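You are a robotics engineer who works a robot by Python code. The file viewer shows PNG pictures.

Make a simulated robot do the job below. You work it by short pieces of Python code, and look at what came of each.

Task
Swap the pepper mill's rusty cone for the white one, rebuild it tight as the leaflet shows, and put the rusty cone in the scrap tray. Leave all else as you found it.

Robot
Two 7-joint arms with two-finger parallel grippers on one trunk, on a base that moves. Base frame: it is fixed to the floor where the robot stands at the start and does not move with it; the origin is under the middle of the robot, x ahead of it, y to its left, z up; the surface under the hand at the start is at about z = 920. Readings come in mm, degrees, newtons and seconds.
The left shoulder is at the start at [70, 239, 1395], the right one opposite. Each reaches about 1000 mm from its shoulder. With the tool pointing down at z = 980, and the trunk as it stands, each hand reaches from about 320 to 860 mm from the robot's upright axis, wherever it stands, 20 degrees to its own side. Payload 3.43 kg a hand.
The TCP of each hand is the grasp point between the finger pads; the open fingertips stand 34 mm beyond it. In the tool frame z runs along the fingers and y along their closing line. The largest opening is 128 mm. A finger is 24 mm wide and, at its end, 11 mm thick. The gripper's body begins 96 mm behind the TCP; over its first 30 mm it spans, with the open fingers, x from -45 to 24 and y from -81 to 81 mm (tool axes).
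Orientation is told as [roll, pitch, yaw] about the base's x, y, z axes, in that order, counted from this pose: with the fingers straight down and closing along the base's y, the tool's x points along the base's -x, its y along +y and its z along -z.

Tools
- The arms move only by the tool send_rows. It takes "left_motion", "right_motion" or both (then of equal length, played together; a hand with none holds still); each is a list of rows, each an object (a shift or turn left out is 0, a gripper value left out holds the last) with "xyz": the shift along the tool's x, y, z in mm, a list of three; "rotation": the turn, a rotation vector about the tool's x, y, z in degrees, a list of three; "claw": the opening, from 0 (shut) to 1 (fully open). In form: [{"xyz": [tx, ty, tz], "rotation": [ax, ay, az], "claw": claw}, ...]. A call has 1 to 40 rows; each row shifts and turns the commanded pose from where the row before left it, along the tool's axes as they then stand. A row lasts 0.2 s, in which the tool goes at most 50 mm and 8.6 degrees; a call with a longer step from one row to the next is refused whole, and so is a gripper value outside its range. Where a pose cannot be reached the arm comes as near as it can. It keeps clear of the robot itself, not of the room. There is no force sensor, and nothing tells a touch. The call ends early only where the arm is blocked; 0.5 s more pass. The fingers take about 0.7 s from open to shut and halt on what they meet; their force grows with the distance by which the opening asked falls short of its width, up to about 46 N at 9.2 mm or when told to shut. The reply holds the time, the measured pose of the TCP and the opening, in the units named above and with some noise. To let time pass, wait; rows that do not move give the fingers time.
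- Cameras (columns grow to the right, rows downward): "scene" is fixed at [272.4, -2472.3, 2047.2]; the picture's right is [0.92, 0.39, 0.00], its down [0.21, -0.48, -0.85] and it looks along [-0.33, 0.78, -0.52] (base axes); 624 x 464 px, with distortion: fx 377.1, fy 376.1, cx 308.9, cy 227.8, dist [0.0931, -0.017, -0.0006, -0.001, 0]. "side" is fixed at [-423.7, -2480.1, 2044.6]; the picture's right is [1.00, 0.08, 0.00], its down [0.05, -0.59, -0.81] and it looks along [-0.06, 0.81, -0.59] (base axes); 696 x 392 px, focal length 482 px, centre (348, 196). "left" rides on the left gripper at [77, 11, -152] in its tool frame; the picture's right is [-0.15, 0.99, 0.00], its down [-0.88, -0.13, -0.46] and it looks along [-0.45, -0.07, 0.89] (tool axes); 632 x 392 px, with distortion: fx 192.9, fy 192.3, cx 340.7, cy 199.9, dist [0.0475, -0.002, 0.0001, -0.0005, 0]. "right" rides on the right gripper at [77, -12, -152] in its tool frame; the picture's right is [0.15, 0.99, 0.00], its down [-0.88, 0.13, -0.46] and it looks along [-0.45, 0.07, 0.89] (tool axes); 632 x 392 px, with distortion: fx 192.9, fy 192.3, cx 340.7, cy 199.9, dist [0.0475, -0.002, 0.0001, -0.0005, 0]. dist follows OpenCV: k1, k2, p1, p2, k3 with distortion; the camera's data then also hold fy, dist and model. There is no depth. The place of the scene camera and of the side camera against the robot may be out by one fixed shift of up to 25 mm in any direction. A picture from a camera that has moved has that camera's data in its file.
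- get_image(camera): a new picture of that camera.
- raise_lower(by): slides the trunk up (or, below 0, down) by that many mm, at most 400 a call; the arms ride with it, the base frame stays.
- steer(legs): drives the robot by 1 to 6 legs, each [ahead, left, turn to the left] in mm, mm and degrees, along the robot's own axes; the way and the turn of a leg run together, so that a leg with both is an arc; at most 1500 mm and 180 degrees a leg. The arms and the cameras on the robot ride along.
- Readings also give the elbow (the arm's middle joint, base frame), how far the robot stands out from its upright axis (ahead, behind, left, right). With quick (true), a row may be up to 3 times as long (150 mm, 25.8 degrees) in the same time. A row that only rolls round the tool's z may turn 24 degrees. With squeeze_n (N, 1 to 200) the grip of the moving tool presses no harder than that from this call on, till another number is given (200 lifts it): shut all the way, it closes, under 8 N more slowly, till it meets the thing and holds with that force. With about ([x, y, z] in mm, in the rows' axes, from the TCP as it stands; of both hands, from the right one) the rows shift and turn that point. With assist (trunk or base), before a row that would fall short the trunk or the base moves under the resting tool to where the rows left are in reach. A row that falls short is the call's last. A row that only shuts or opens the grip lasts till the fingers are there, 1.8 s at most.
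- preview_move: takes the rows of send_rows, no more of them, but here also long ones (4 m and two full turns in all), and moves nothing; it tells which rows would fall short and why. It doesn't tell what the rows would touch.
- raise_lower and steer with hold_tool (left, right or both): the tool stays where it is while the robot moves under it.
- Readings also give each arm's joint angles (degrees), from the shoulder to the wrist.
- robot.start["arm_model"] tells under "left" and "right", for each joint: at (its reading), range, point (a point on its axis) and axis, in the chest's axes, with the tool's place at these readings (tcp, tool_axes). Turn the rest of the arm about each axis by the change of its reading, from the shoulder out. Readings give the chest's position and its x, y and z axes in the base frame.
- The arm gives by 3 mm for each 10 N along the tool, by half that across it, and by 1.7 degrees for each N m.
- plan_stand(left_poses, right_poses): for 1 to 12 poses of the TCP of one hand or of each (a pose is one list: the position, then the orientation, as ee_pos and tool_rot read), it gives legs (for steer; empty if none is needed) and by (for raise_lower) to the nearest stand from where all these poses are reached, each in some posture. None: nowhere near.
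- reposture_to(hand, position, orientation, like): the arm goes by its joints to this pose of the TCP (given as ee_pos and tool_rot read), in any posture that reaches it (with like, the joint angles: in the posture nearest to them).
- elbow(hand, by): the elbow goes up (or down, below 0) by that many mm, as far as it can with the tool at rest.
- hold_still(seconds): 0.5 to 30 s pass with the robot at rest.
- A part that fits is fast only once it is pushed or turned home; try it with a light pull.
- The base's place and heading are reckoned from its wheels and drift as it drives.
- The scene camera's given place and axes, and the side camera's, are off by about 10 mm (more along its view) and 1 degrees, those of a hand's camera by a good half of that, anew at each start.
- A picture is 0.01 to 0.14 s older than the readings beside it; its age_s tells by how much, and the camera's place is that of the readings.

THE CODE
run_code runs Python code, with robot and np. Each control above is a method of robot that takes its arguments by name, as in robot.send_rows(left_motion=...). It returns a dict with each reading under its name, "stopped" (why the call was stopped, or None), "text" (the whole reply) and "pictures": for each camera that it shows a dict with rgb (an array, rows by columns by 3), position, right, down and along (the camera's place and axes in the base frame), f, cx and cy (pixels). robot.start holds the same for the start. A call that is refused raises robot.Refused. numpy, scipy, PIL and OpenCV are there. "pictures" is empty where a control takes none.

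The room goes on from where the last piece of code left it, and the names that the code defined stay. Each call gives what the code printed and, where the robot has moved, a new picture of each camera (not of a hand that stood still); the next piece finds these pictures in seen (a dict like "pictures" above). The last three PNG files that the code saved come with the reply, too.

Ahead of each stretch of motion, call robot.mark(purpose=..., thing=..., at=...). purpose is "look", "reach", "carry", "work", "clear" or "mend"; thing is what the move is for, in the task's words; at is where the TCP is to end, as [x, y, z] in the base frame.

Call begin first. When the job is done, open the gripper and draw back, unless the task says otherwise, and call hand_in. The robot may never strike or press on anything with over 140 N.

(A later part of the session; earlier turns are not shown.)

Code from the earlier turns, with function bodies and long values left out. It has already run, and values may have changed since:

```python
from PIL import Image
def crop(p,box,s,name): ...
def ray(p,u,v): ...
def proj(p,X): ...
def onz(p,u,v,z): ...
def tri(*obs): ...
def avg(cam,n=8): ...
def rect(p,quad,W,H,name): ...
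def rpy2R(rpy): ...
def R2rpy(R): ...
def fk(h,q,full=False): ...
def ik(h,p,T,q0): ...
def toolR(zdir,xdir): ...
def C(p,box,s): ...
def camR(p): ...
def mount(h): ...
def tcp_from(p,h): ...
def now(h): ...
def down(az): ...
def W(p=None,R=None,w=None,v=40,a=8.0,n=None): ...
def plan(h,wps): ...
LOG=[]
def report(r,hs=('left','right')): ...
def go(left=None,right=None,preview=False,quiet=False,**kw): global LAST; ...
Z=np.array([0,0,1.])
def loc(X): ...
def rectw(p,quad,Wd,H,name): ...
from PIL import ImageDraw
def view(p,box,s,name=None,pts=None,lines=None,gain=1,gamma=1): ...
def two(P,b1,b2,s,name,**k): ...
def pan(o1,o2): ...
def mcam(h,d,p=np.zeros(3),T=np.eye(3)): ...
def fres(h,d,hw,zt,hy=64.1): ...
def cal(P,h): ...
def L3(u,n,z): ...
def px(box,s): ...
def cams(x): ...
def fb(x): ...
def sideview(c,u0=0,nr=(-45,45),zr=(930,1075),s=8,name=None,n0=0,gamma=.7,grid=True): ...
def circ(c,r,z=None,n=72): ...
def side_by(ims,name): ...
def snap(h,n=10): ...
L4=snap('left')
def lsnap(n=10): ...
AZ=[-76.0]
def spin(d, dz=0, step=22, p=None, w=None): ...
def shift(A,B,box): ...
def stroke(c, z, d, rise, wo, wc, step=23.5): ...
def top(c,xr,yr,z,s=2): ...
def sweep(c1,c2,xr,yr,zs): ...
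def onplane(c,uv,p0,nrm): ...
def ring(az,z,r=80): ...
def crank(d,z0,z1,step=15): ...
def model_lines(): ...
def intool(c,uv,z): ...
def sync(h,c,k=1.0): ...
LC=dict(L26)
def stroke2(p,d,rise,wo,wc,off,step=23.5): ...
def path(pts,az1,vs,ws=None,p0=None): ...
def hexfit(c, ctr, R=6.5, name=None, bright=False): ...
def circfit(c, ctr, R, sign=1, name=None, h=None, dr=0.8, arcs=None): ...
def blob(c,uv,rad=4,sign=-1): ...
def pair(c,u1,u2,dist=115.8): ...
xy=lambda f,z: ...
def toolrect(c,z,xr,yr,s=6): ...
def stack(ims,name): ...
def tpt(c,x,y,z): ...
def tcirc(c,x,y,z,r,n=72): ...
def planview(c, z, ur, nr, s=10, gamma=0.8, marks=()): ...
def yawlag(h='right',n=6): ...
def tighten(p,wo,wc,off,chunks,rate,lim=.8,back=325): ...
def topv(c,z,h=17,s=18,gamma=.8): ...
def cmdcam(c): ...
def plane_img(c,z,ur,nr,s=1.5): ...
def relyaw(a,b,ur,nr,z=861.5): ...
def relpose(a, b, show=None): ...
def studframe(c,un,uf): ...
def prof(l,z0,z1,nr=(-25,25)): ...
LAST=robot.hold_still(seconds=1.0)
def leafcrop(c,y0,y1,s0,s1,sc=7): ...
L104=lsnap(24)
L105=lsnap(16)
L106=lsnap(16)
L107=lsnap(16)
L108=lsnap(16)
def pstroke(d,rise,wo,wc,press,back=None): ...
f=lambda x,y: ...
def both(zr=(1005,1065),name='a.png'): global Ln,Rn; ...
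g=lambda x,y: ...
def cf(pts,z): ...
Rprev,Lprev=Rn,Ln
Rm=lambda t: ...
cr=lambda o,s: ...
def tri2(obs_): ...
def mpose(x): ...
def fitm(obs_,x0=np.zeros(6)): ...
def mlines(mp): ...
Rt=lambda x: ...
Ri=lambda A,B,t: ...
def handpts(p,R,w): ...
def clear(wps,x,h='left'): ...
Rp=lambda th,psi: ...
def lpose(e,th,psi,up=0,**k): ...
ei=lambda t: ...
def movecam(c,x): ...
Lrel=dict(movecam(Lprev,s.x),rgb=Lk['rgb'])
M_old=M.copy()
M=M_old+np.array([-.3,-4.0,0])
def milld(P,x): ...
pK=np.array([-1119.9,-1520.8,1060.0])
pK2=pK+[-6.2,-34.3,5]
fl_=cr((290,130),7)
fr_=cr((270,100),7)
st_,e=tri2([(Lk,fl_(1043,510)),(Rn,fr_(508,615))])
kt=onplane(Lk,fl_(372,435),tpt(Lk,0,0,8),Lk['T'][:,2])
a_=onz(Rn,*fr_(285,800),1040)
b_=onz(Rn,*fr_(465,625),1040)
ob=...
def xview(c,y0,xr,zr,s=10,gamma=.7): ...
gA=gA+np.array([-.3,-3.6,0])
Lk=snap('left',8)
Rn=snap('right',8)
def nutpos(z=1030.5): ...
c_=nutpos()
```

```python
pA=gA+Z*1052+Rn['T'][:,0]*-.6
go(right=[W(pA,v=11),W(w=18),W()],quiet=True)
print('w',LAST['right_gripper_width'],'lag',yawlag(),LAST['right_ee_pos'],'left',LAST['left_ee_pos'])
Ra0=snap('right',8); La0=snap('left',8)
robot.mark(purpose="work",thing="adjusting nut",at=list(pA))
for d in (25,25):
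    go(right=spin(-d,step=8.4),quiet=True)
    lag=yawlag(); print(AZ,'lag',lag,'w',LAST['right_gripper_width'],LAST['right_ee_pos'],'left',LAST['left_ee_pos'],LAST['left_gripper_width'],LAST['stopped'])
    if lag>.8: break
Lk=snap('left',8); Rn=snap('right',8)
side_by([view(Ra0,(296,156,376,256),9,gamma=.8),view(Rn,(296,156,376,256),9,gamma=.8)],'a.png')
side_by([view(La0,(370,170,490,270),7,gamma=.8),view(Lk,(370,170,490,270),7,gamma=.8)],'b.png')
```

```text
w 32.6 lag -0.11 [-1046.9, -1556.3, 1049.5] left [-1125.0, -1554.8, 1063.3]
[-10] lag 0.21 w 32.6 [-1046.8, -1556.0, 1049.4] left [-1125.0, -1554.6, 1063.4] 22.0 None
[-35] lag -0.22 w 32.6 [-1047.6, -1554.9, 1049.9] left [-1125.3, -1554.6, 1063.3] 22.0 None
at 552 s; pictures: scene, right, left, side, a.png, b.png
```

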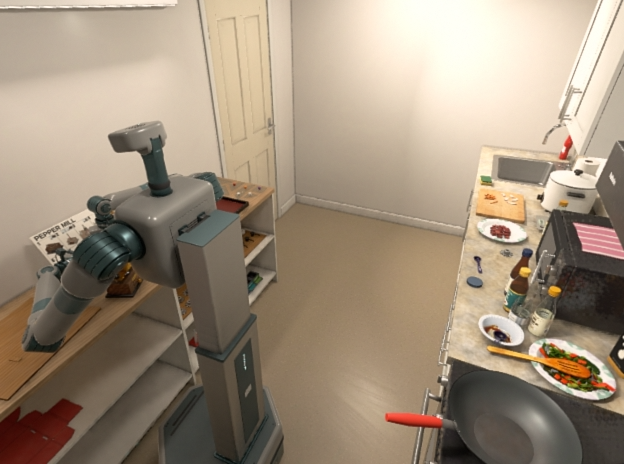

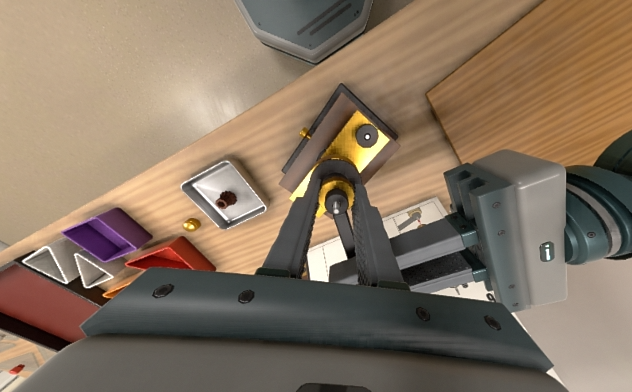

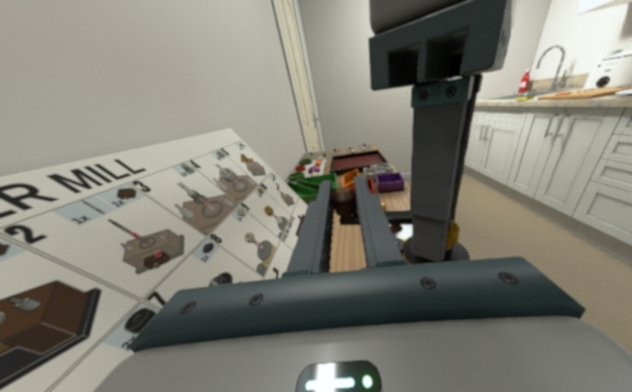

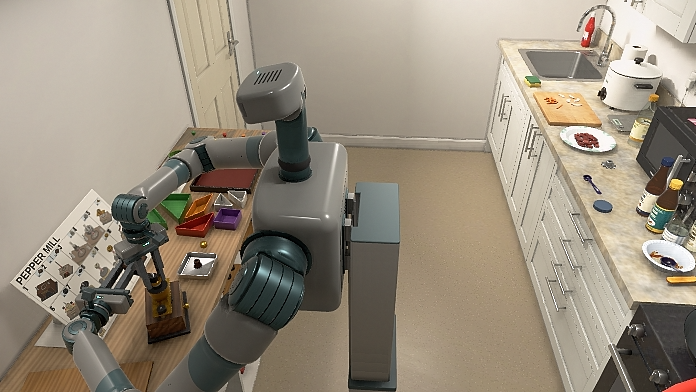

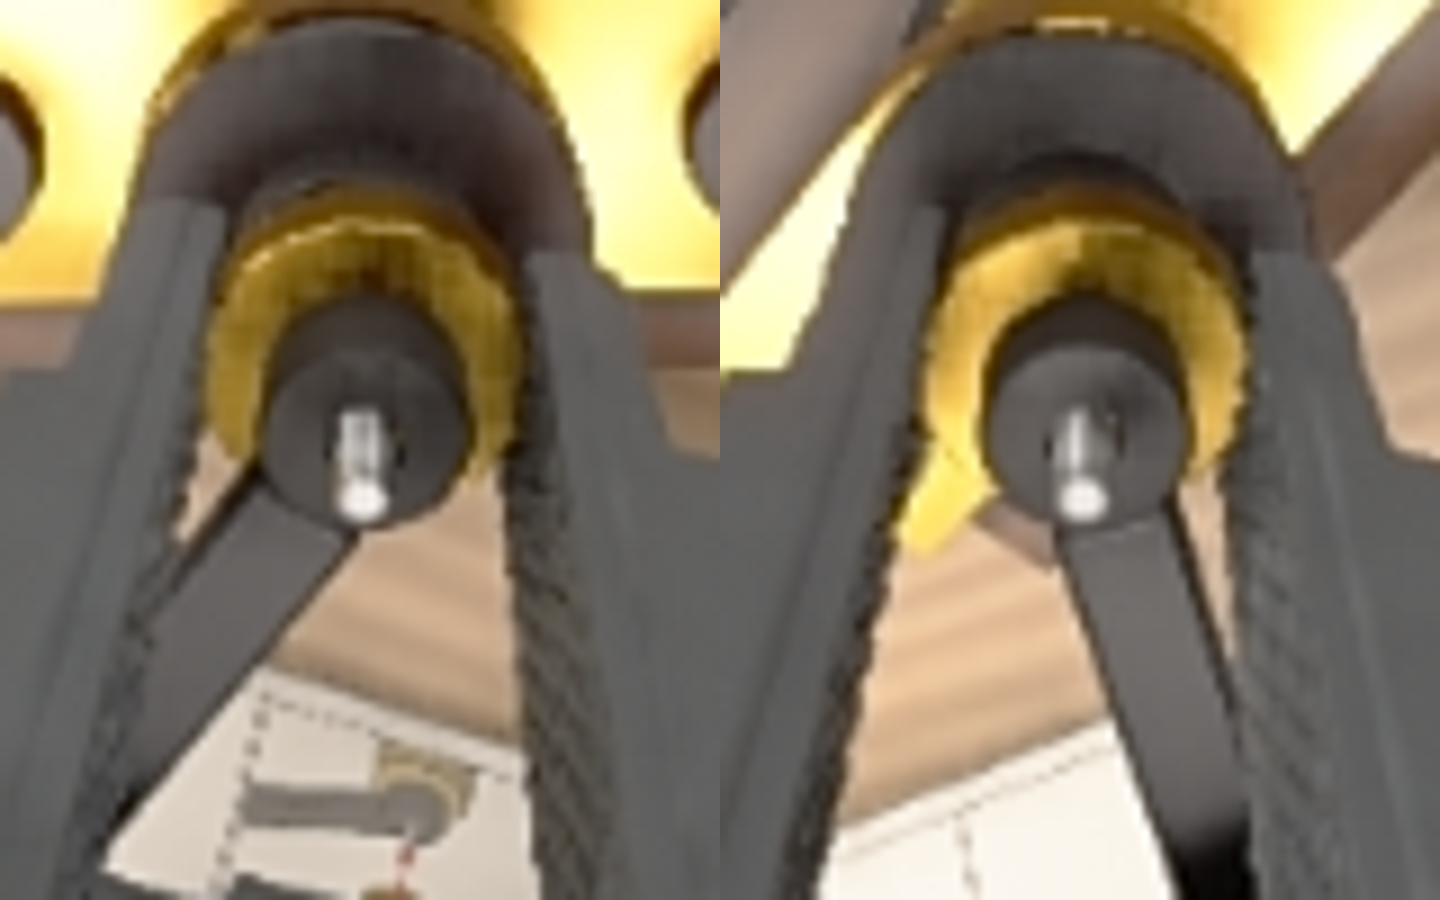

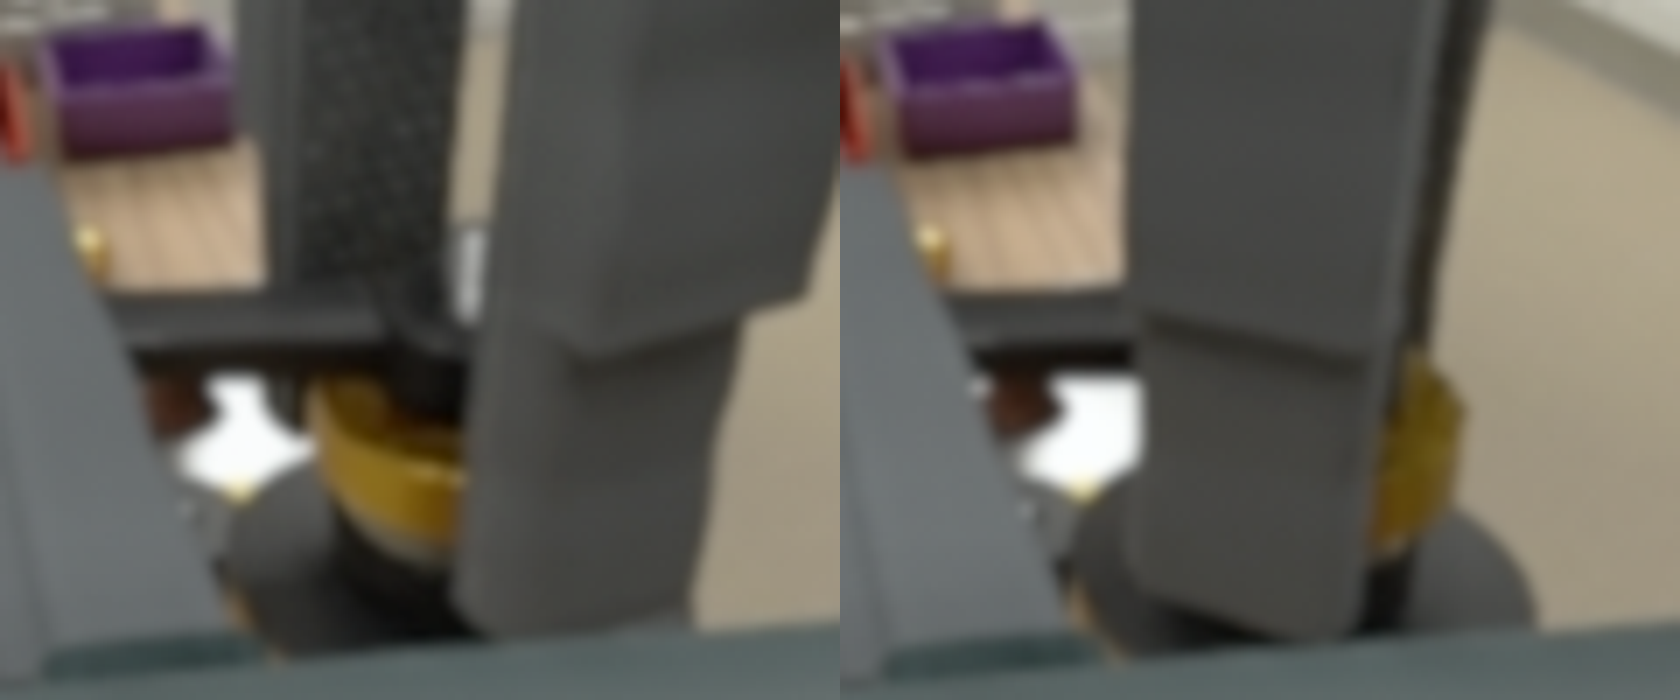

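```python
f9=cr((296,156),9)
zt=1049.6-1040
for c,pts in ((Ra0,[(258,468),(150,625),(358,537),(115,830)]),(Rn,[(1058-720,540),(1170-720,880),(1172-720,497),(1245-720,790)])):
    Q=np.array([intool(c,f9(*p_),zt)[:2] for p_ in pts]); print(np.round(Q,1).tolist(),[round(np.degrees(np.arctan2(*(Q[i]-Q[i+1])[::-1])),1) for i in (0,2)])
az_=None
for t,c_,tx in LOG:
    if 76<t<121 or 430<t<505:
        R=c_['right'][1]; print(t,round(np.degrees(np.arctan2(R[1,0],R[0,0]))),np.round(c_['right'][0],1),round(c_['right'][2]*128),[l for l in tx.split('\n') if l.startswith('right_gripper') or l.startswith('right_joint')])
```

```text
[[-7.4, -9.9], [-28.5, -19.2], [-14.1, 1.4], [-57.6, -20.8]] [np.float64(23.8), np.float64(27.1)]
[[-14.8, -0.6], [-59.4, 18.6], [-7.8, 10.4], [-44.8, 24.9]] [np.float64(-23.3), np.float64(-21.4)]
76.6 180 [-1045. -1225.   950.] 40 ['right_gripper_width: 39.9', 'right_joint angles: [83.4, 66.3, -115.3, 105.4, 78.0, -60.6, -135.9]']
80.6 180 [-1074.3 -1623.1  1087. ] 0 ['right_gripper_width: 0.0', 'right_joint angles: [92.8, 22.5, -105.0, 108.1, 87.8, -75.7, -93.1]']
85.2 180 [-1009.6 -1477.8  1087. ] 0 ['right_gripper_width: 0.0', 'right_joint angles: [94.6, 43.8, -108.6, 127.1, 82.9, -75.5, -94.9]']
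92.9 180 [-1009.6 -1477.8  1088. ] 0 ['right_gripper_width: 0.0', 'right_joint angles: [92.6, 44.0, -105.9, 126.8, 82.6, -77.6, -95.6]']
100.4 180 [-1127.5 -1565.   1091. ] 0 ['right_gripper_width: 0.0', 'right_joint angles: [90.6, 28.9, -101.3, 102.1, 88.0, -79.0, -105.5]']
102.9 118 [-1045.7 -1554.5  1103. ] 38 ['right_gripper_width: 37.7', 'right_joint angles: [93.0, 28.0, -103.6, 119.4, 81.7, -86.9, -24.6]']
106.5 118 [-1049.3 -1549.   1110.4] 8 ['right_gripper_width: 20.8', 'right_joint angles: [91.1, 33.9, -99.6, 117.9, 86.4, -81.5, -32.5]']
110.7 90 [-1150.  -1235.    898.5] 8 ['right_gripper_width: 20.8', 'right_joint angles: [72.9, 52.9, -104.2, 80.8, 83.5, -60.9, -58.2]']
112.3 90 [-1150. -1235.   955.] 38 ['right_gripper_width: 37.9', 'right_joint angles: [78.3, 55.7, -104.1, 85.9, 84.8, -65.7, -56.9]']
115.9 25 [-1049.1 -1548.3  1100. ] 48 ['right_gripper_width: 47.9', 'right_joint angles: [89.2, 34.1, -98.4, 117.5, 85.2, -82.3, 59.5]']
117.6 25 [-1047.4 -1549.1  1068.3] 18 ['right_gripper_width: 35.2', 'right_joint angles: [86.8, 33.7, -100.7, 116.9, 82.0, -79.9, 59.8]']
120.4 25 [-1047.4 -1549.1  1104.3] 18 ['right_gripper_width: 35.2', 'right_joint angles: [89.7, 34.1, -98.5, 118.0, 85.7, -82.3, 59.9]']
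430.2 -65 [-1150.5 -1391.3   905.6] 12 ['right_gripper_width: 28.9', 'right_joint angles: [57.0, 41.7, -77.0, 88.3, 66.0, -79.9, 112.2]']
433.2 25 [-1044.2 -1548.3  1103. ] 12 ['right_gripper_width: 28.9', 'right_joint angles: [74.6, 33.9, -79.7, 118.3, 79.4, -97.3, 58.6]']
435.2 25 [-1044.8 -1548.9  1068. ] 12 ['right_gripper_width: 28.9', 'right_joint angles: [72.5, 33.9, -82.4, 117.1, 76.0, -94.4, 57.6]']
436.9 25 [-1044.8 -1548.9  1037.3] 12 ['right_gripper_width: 28.9', 'right_joint angles: [70.1, 33.8, -83.7, 115.7, 73.1, -92.7, 56.6]']
440.7 130 [ -985. -1225.   942.] 48 ['right_gripper_width: 48.2', 'right_joint angles: [61.8, 73.2, -92.8, 114.3, 68.8, -66.7, -83.1]']
443.3 155 [ -988.6 -1223.5   898.8] 20 ['right_gripper_width: 32.6', 'right_joint angles: [59.3, 70.5, -95.3, 109.4, 66.9, -61.6, -108.5]']
447.3 -112 [-1045.1 -1548.7  1084. ] 20 ['right_gripper_width: 20.2', 'right_joint angles: [83.0, 34.3, -93.0, 118.0, 81.2, -86.6, -162.4]']
450.4 160 [ -988.3 -1239.    932. ] 45 ['right_gripper_width: 45.0', 'right_joint angles: [64.3, 71.4, -96.6, 114.1, 68.5, -65.6, -110.6]']
452.2 160 [ -990.8 -1237.8   895.6] 18 ['right_gripper_width: 34.7', 'right_joint angles: [61.0, 69.0, -97.4, 110.0, 66.4, -62.0, -110.8]']
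453.6 160 [ -990.8 -1237.8   913.6] 18 ['right_gripper_width: 34.7', 'right_joint angles: [62.2, 70.2, -96.6, 111.8, 67.5, -63.8, -111.0]']
458.0 -112 [-1044.1 -1547.6  1083. ] 18 ['right_gripper_width: 34.7', 'right_joint angles: [82.0, 34.3, -92.4, 117.9, 80.8, -86.9, -162.7]']
459.6 -112 [-1045.2 -1546.8  1064.5] 18 ['right_gripper_width: 34.7', 'right_joint angles: [80.6, 34.4, -93.0, 117.1, 79.1, -85.9, -163.3]']
462.1 128 [-1045.2 -1546.8  1066.8] 18 ['right_gripper_width: 34.7', 'right_joint angles: [75.0, 34.4, -85.4, 117.4, 77.1, -91.8, -44.8]']
462.9 128 [-1045.2 -1546.8  1071.2] 18 ['right_gripper_width: 34.7', 'right_joint angles: [75.2, 34.4, -85.4, 117.4, 77.3, -92.1, -44.6]']
463.4 128 [-1046.1 -1547.5  1071.4] 18 ['right_gripper_width: 34.7', 'right_joint angles: [75.2, 34.3, -85.3, 117.3, 77.4, -92.1, -44.6]']
465.2 128 [-1045.8 -1549.1  1071. ] 18 ['right_gripper_width: 34.7', 'right_joint angles: [75.2, 34.2, -85.4, 117.1, 77.3, -92.0, -44.7]']
466.9 128 [-1044.9 -1550.3  1066.3] 18 ['right_gripper_width: 34.7', 'right_joint angles: [75.0, 33.9, -85.4, 117.2, 77.1, -92.1, -44.4]']
467.7 128 [-1044.9 -1550.3  1069. ] 44 ['right_gripper_width: 43.9', 'right_joint angles: [75.0, 34.0, -85.5, 117.2, 77.0, -92.0, -44.4]']
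469.4 -155 [-1044.8 -1548.2  1064. ] 44 ['right_gripper_width: 43.9', 'right_joint angles: [79.0, 34.3, -91.5, 117.1, 78.3, -87.2, -120.8]']
470.5 -155 [-1046.8 -1544.1  1064. ] 44 ['right_gripper_width: 43.9', 'right_joint angles: [79.0, 34.7, -91.5, 116.8, 78.4, -87.2, -121.3]']
471.6 -155 [-1047.9 -1541.7  1064. ] 44 ['right_gripper_width: 43.9', 'right_joint angles: [79.0, 34.9, -91.5, 116.7, 78.4, -87.1, -121.7]']
473.5 -112 [-1044.3 -1547.4  1054.5] 18 ['right_gripper_width: 33.8', 'right_joint angles: [80.1, 34.3, -94.5, 116.9, 77.9, -84.7, -162.6]']
477.8 -78 [-1044.3 -1547.4  1050.4] 18 ['right_gripper_width: 32.6', 'right_joint angles: [61.4, 32.4, -70.5, 116.7, 69.5, -102.5, 156.5]']
485.6 -78 [-1044.3 -1547.4  1049.2] 18 ['right_gripper_width: 32.6', 'right_joint angles: [60.8, 32.1, -70.3, 116.7, 68.8, -103.0, 156.5]']
493.4 -78 [-1044.3 -1547.4  1048.1] 18 ['right_gripper_width: 32.6', 'right_joint angles: [60.7, 31.9, -69.9, 116.6, 68.9, -103.4, 156.3]']
501.2 -78 [-1044.3 -1547.4  1046.8] 18 ['right_gripper_width: 32.6', 'right_joint angles: [59.9, 32.1, -69.2, 116.9, 68.0, -103.5, 155.9]']
at 552 s; pictures: none, as the robot has not moved
```

```python
def nip(n,lim=.55):
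    for i in range(n):
        wp=[W(w=41)]+spin(18-AZ[0],step=20)+[W(w=18)]+spin(-58,step=12)
        go(right=wp,quiet=True)
        lag=yawlag(n=8); print(AZ,'lag',lag,'w',LAST['right_gripper_width'],LAST['right_ee_pos'],'left',LAST['left_ee_pos'],LAST['left_gripper_width'],LAST['stopped'],LAST['time'])
        if lag>lim or LAST['stopped'] or abs(LAST['right_gripper_width']-32.6)>3: return True
nip(2)
Lk=snap('left',8); Rn=snap('right',8)
side_by([view(Rn,(296,156,376,256),9,gamma=.8),view(Lk,(370,170,490,270),8,gamma=.8)],'a.png')
```

```text
[-40] lag 0.08 w 32.9 [-1047.8, -1557.0, 1048.5] left [-1125.3, -1554.3, 1062.9] 22.0 None 555.1
[-40] lag 0.16 w 32.5 [-1048.1, -1557.1, 1048.9] left [-1125.4, -1554.3, 1063.1] 22.0 None 558.4
at 558 s; pictures: scene, right, left, side, a.png
```

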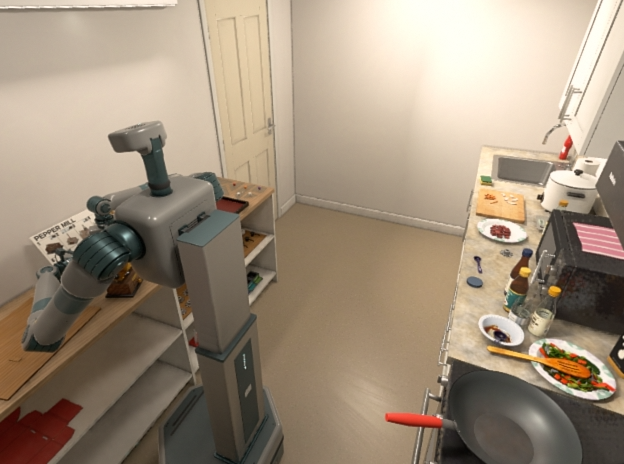

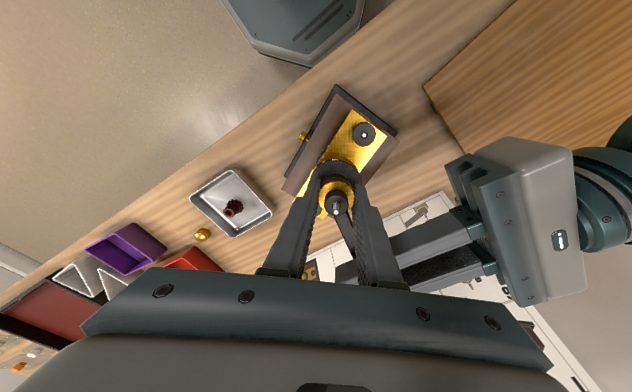

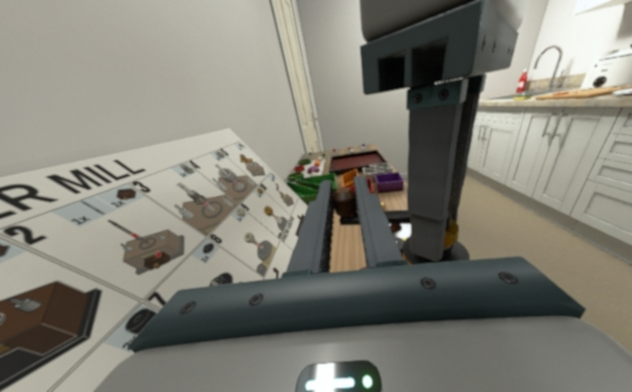

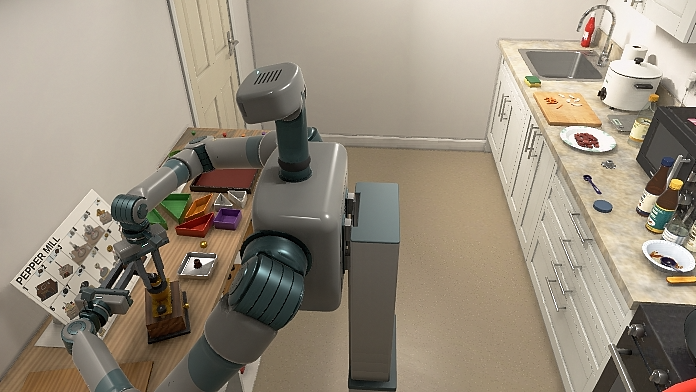

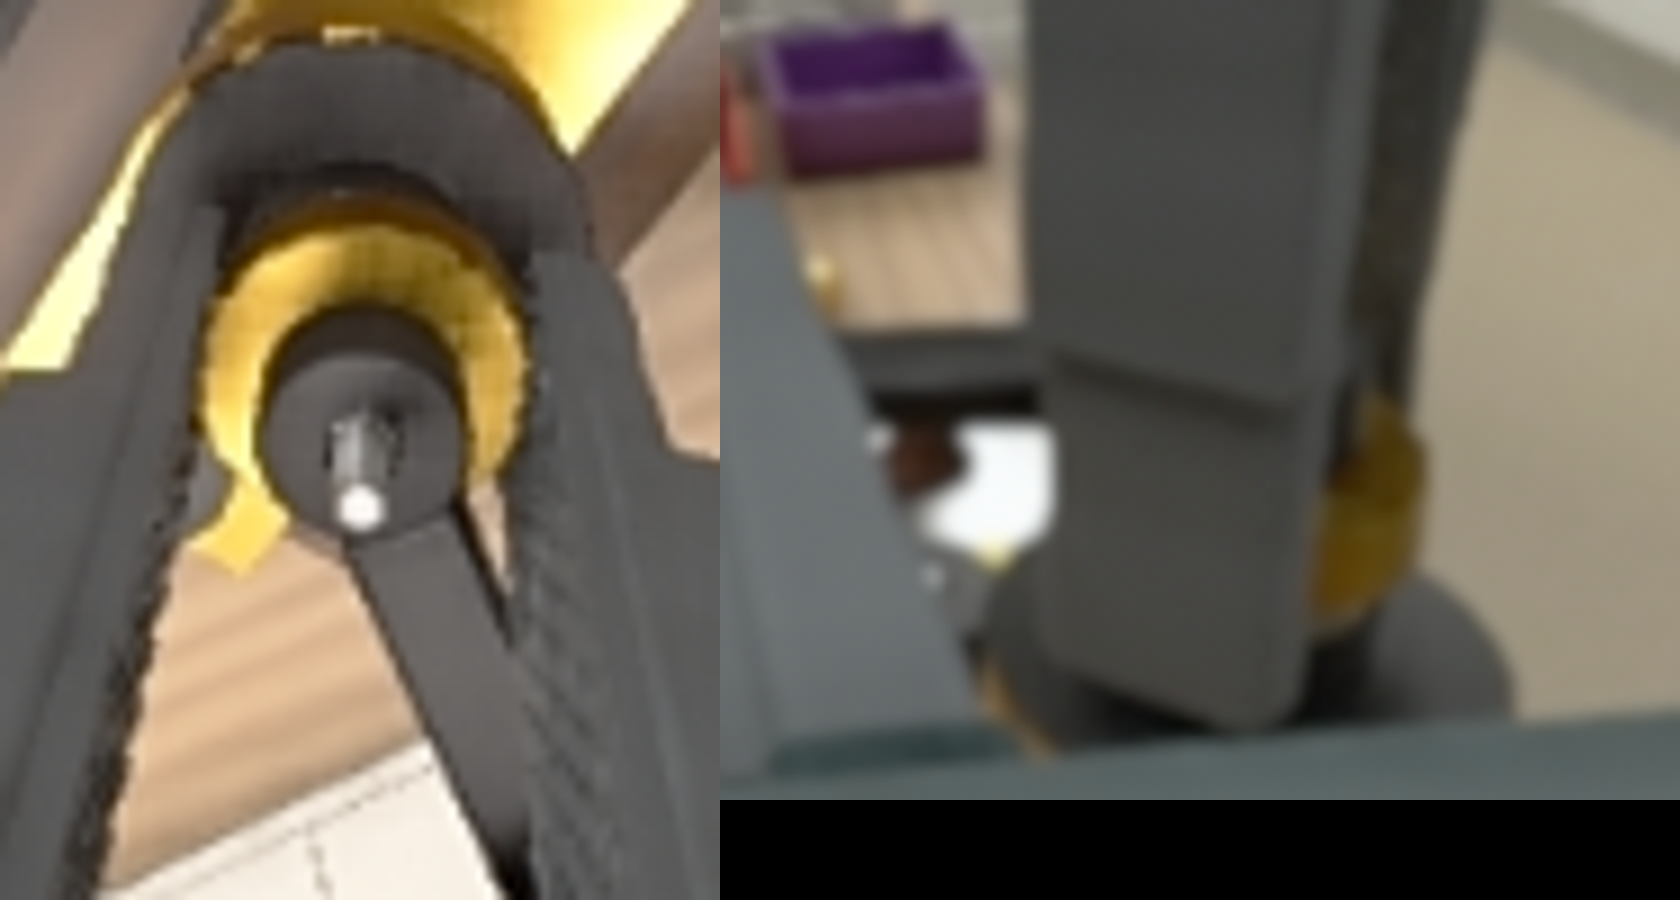

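```python
def rd(tag=''):
    lag=yawlag(n=10); Lp=np.mean([tcp_from(robot.get_image(camera='left')['pictures']['left'],'left')[0] for i in range(6)],0)
    print(tag,AZ,'lag',lag,'w',LAST['right_gripper_width'],LAST['right_ee_pos'],'left',LAST['left_ee_pos'],np.round(Lp,1),LAST['stopped'],LAST['time']); return lag
go(right=[W(w=41)]+spin(18-AZ[0],step=20)+[W(w=18)],quiet=True); rd('grip')
for d in (20,19,19):
    go(right=spin(-d,step=10),quiet=True); rd()
```

```text
grip [18] lag 0.05 w 32.5 [-1047.7, -1557.1, 1049.5] left [-1124.9, -1553.9, 1063.7] [-1126.4 -1554.7  1064.2] None 560.1
 [-2] lag 0.13 w 32.5 [-1047.9, -1556.7, 1049.6] left [-1125.0, -1553.9, 1063.9] [-1126.5 -1554.7  1064.4] None 561.2
 [-21] lag -0.27 w 32.5 [-1048.2, -1556.3, 1049.2] left [-1125.3, -1553.6, 1063.9] [-1126.8 -1554.4  1064.4] None 562.2
 [-40] lag -0.11 w 32.5 [-1047.7, -1555.1, 1049.3] left [-1125.1, -1553.4, 1063.7] [-1125.8 -1554.2  1062.6] None 563.2
at 563 s; pictures: scene, left, side
```

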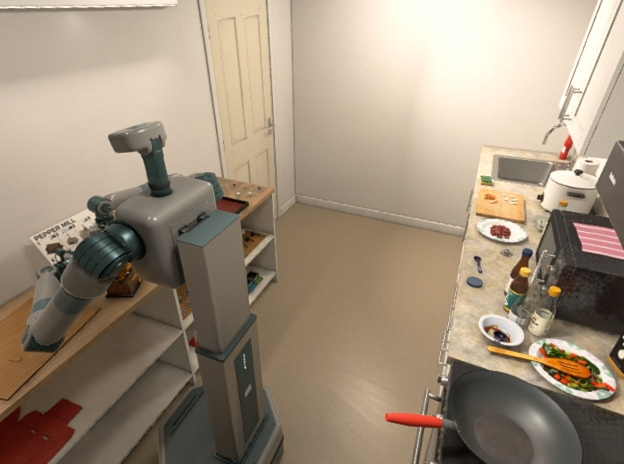

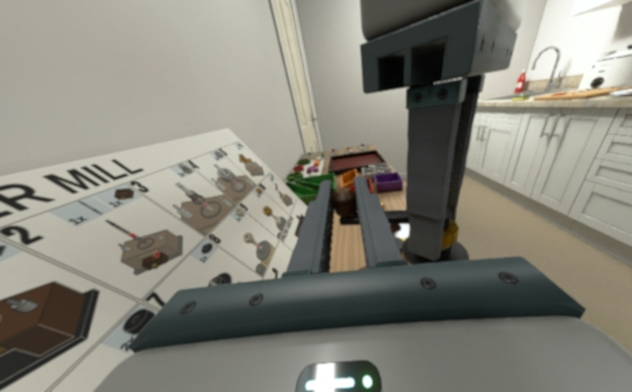

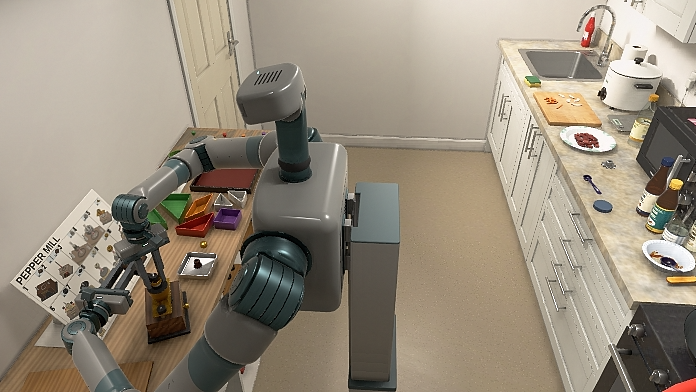

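```python
SN=[snap('right',10)]
def nip(n,lim=.5):
    for i in range(n):
        wp=[W(w=40)]+spin(18-AZ[0],step=20)+[W(w=18)]+spin(-58,step=15)
        go(right=wp,quiet=True)
        lag=rd(); SN.append(snap('right',10))
        if lag>lim or LAST['stopped'] or abs(LAST['right_gripper_width']-32.6)>.8: return True
print(nip(3))
side_by([view(c,(311,171,361,221),9,gamma=.8) for c in SN],'a.png')
```

```text
[-40] lag -0.2 w 32.8 [-1047.6, -1555.2, 1049.3] left [-1125.1, -1553.8, 1063.9] [-1125.7 -1553.5  1064. ] None 566.5
 [-40] lag -0.26 w 34.8 [-1047.7, -1555.5, 1048.8] left [-1125.4, -1553.9, 1063.9] [-1126.4 -1553.9  1063. ] None 569.9
True
at 570 s; pictures: scene, left, side, a.png
```

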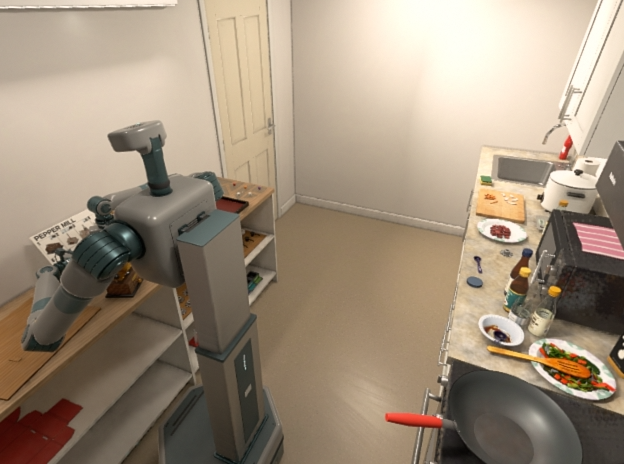

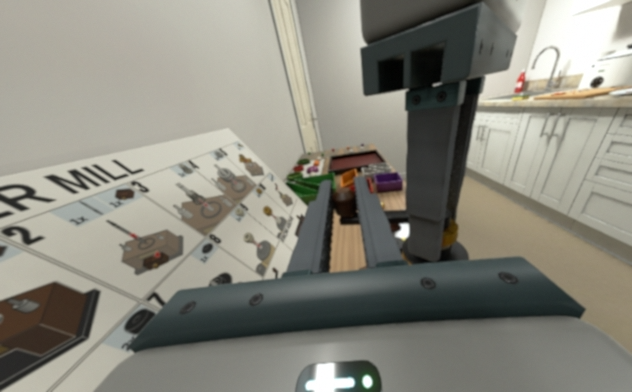

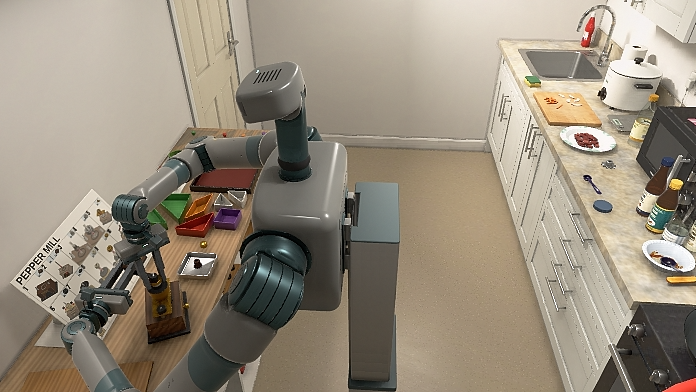

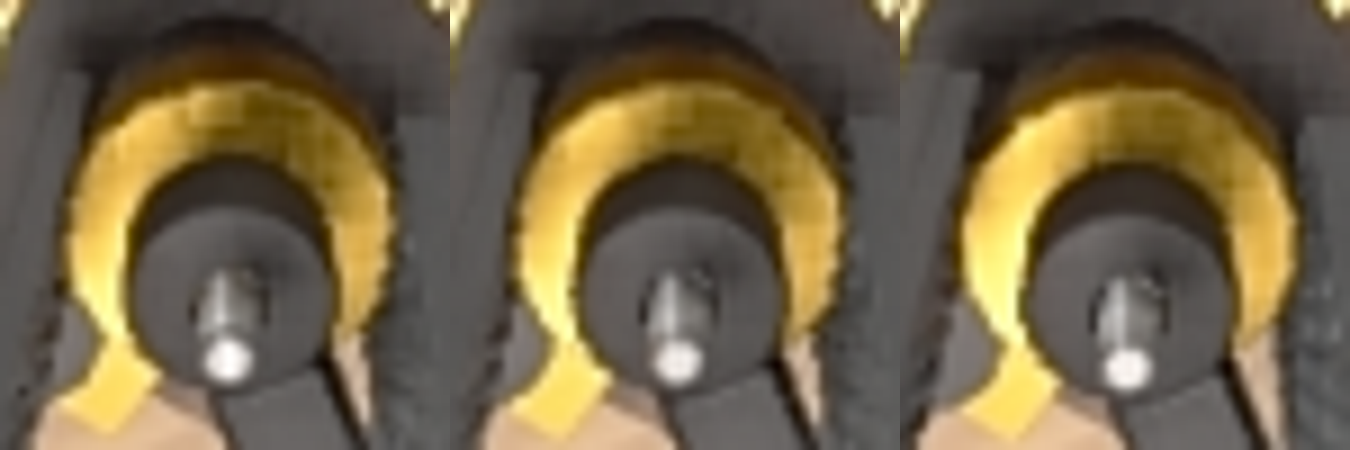

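```python
Mk=M.copy(); M=M_old.copy()
print(L4['t'] if 't' in L4 else '', loc(L4['position']),loc(Lprev['position']))
Lseat=dict(LC,rgb=Lprev['rgb'])
ims=[sideview(c,0,(-28,28),(990,1068),10) for c in (L4,Lrel,dict(LC,rgb=L108['rgb']))]
side_by(ims,'a.png')
ims=[sideview(dict(LC,rgb=c['rgb']),0,(-22,22),(1000,1060),8) for c in (L104,L105,L106,L107,L108)]
side_by(ims,'b.png')
M=Mk
print([(n_,globals()[n_].get('t')) for n_ in ('R102','R103','R104','R105','R106','R107','R108','R109')])
```

```text
27.1 [-209.34    7.54 1014.34] [-210.43    5.15 1012.41]
[('R102', 466.9), ('R103', 467.7), ('R104', 469.4), ('R105', 470.5), ('R106', 471.6), ('R107', 473.5), ('R108', 477.8), ('R109', 506.6)]
at 570 s; pictures: a.png, b.png
```

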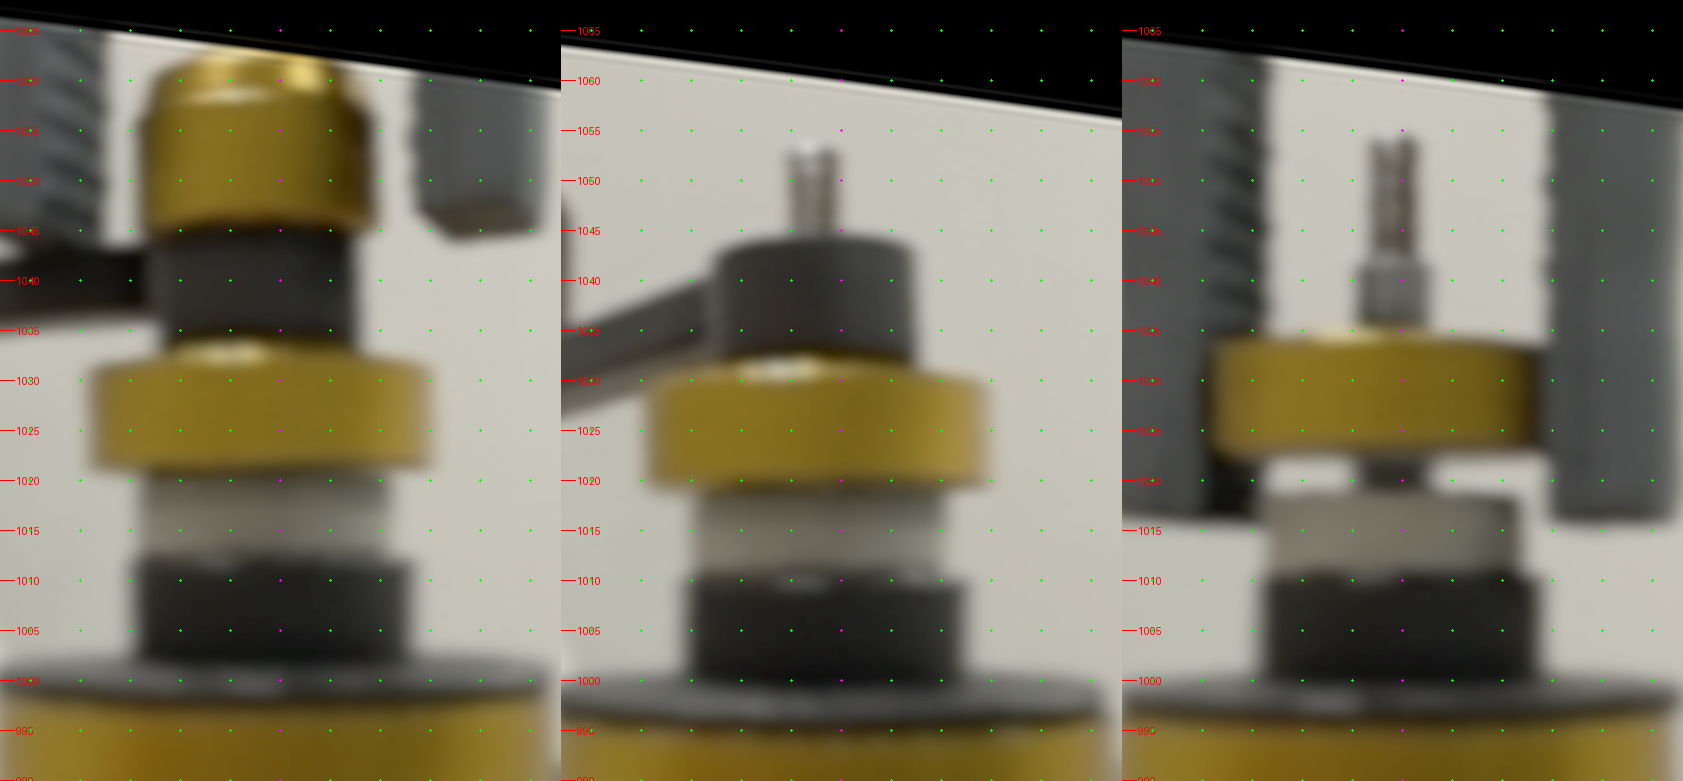

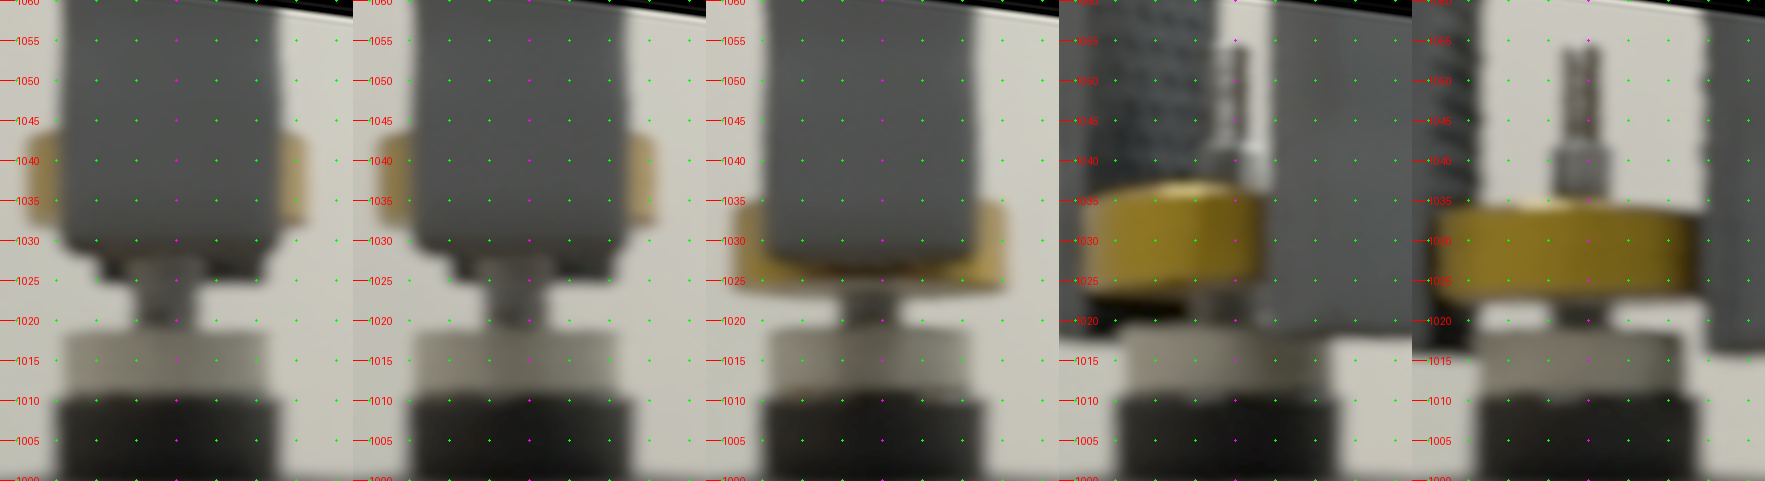

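```python
go(right=[W(w=46)]+spin(18-AZ[0],step=20),quiet=True)
Lb1=snap('left',12); Rb1=snap('right',12)
side_by([view(La0,(405,190,465,260),12,gamma=.8),view(Lb1,(405,190,465,260),12,gamma=.8)],'a.png')
side_by([view(Ra0,(311,171,361,221),16,gamma=.8),view(Rb1,(311,171,361,221),16,gamma=.8)],'b.png')
print(Ra0['tcp'],Rb1['tcp'],La0['tcp'],Lb1['tcp'])
```

```text
[-1046.13 -1557.    1049.81] [-1046.94 -1555.37  1049.09] [-1125.57 -1554.56  1062.96] [-1125.36 -1554.06  1063.99]
at 572 s; pictures: scene, right, left, side, a.png, b.png
```

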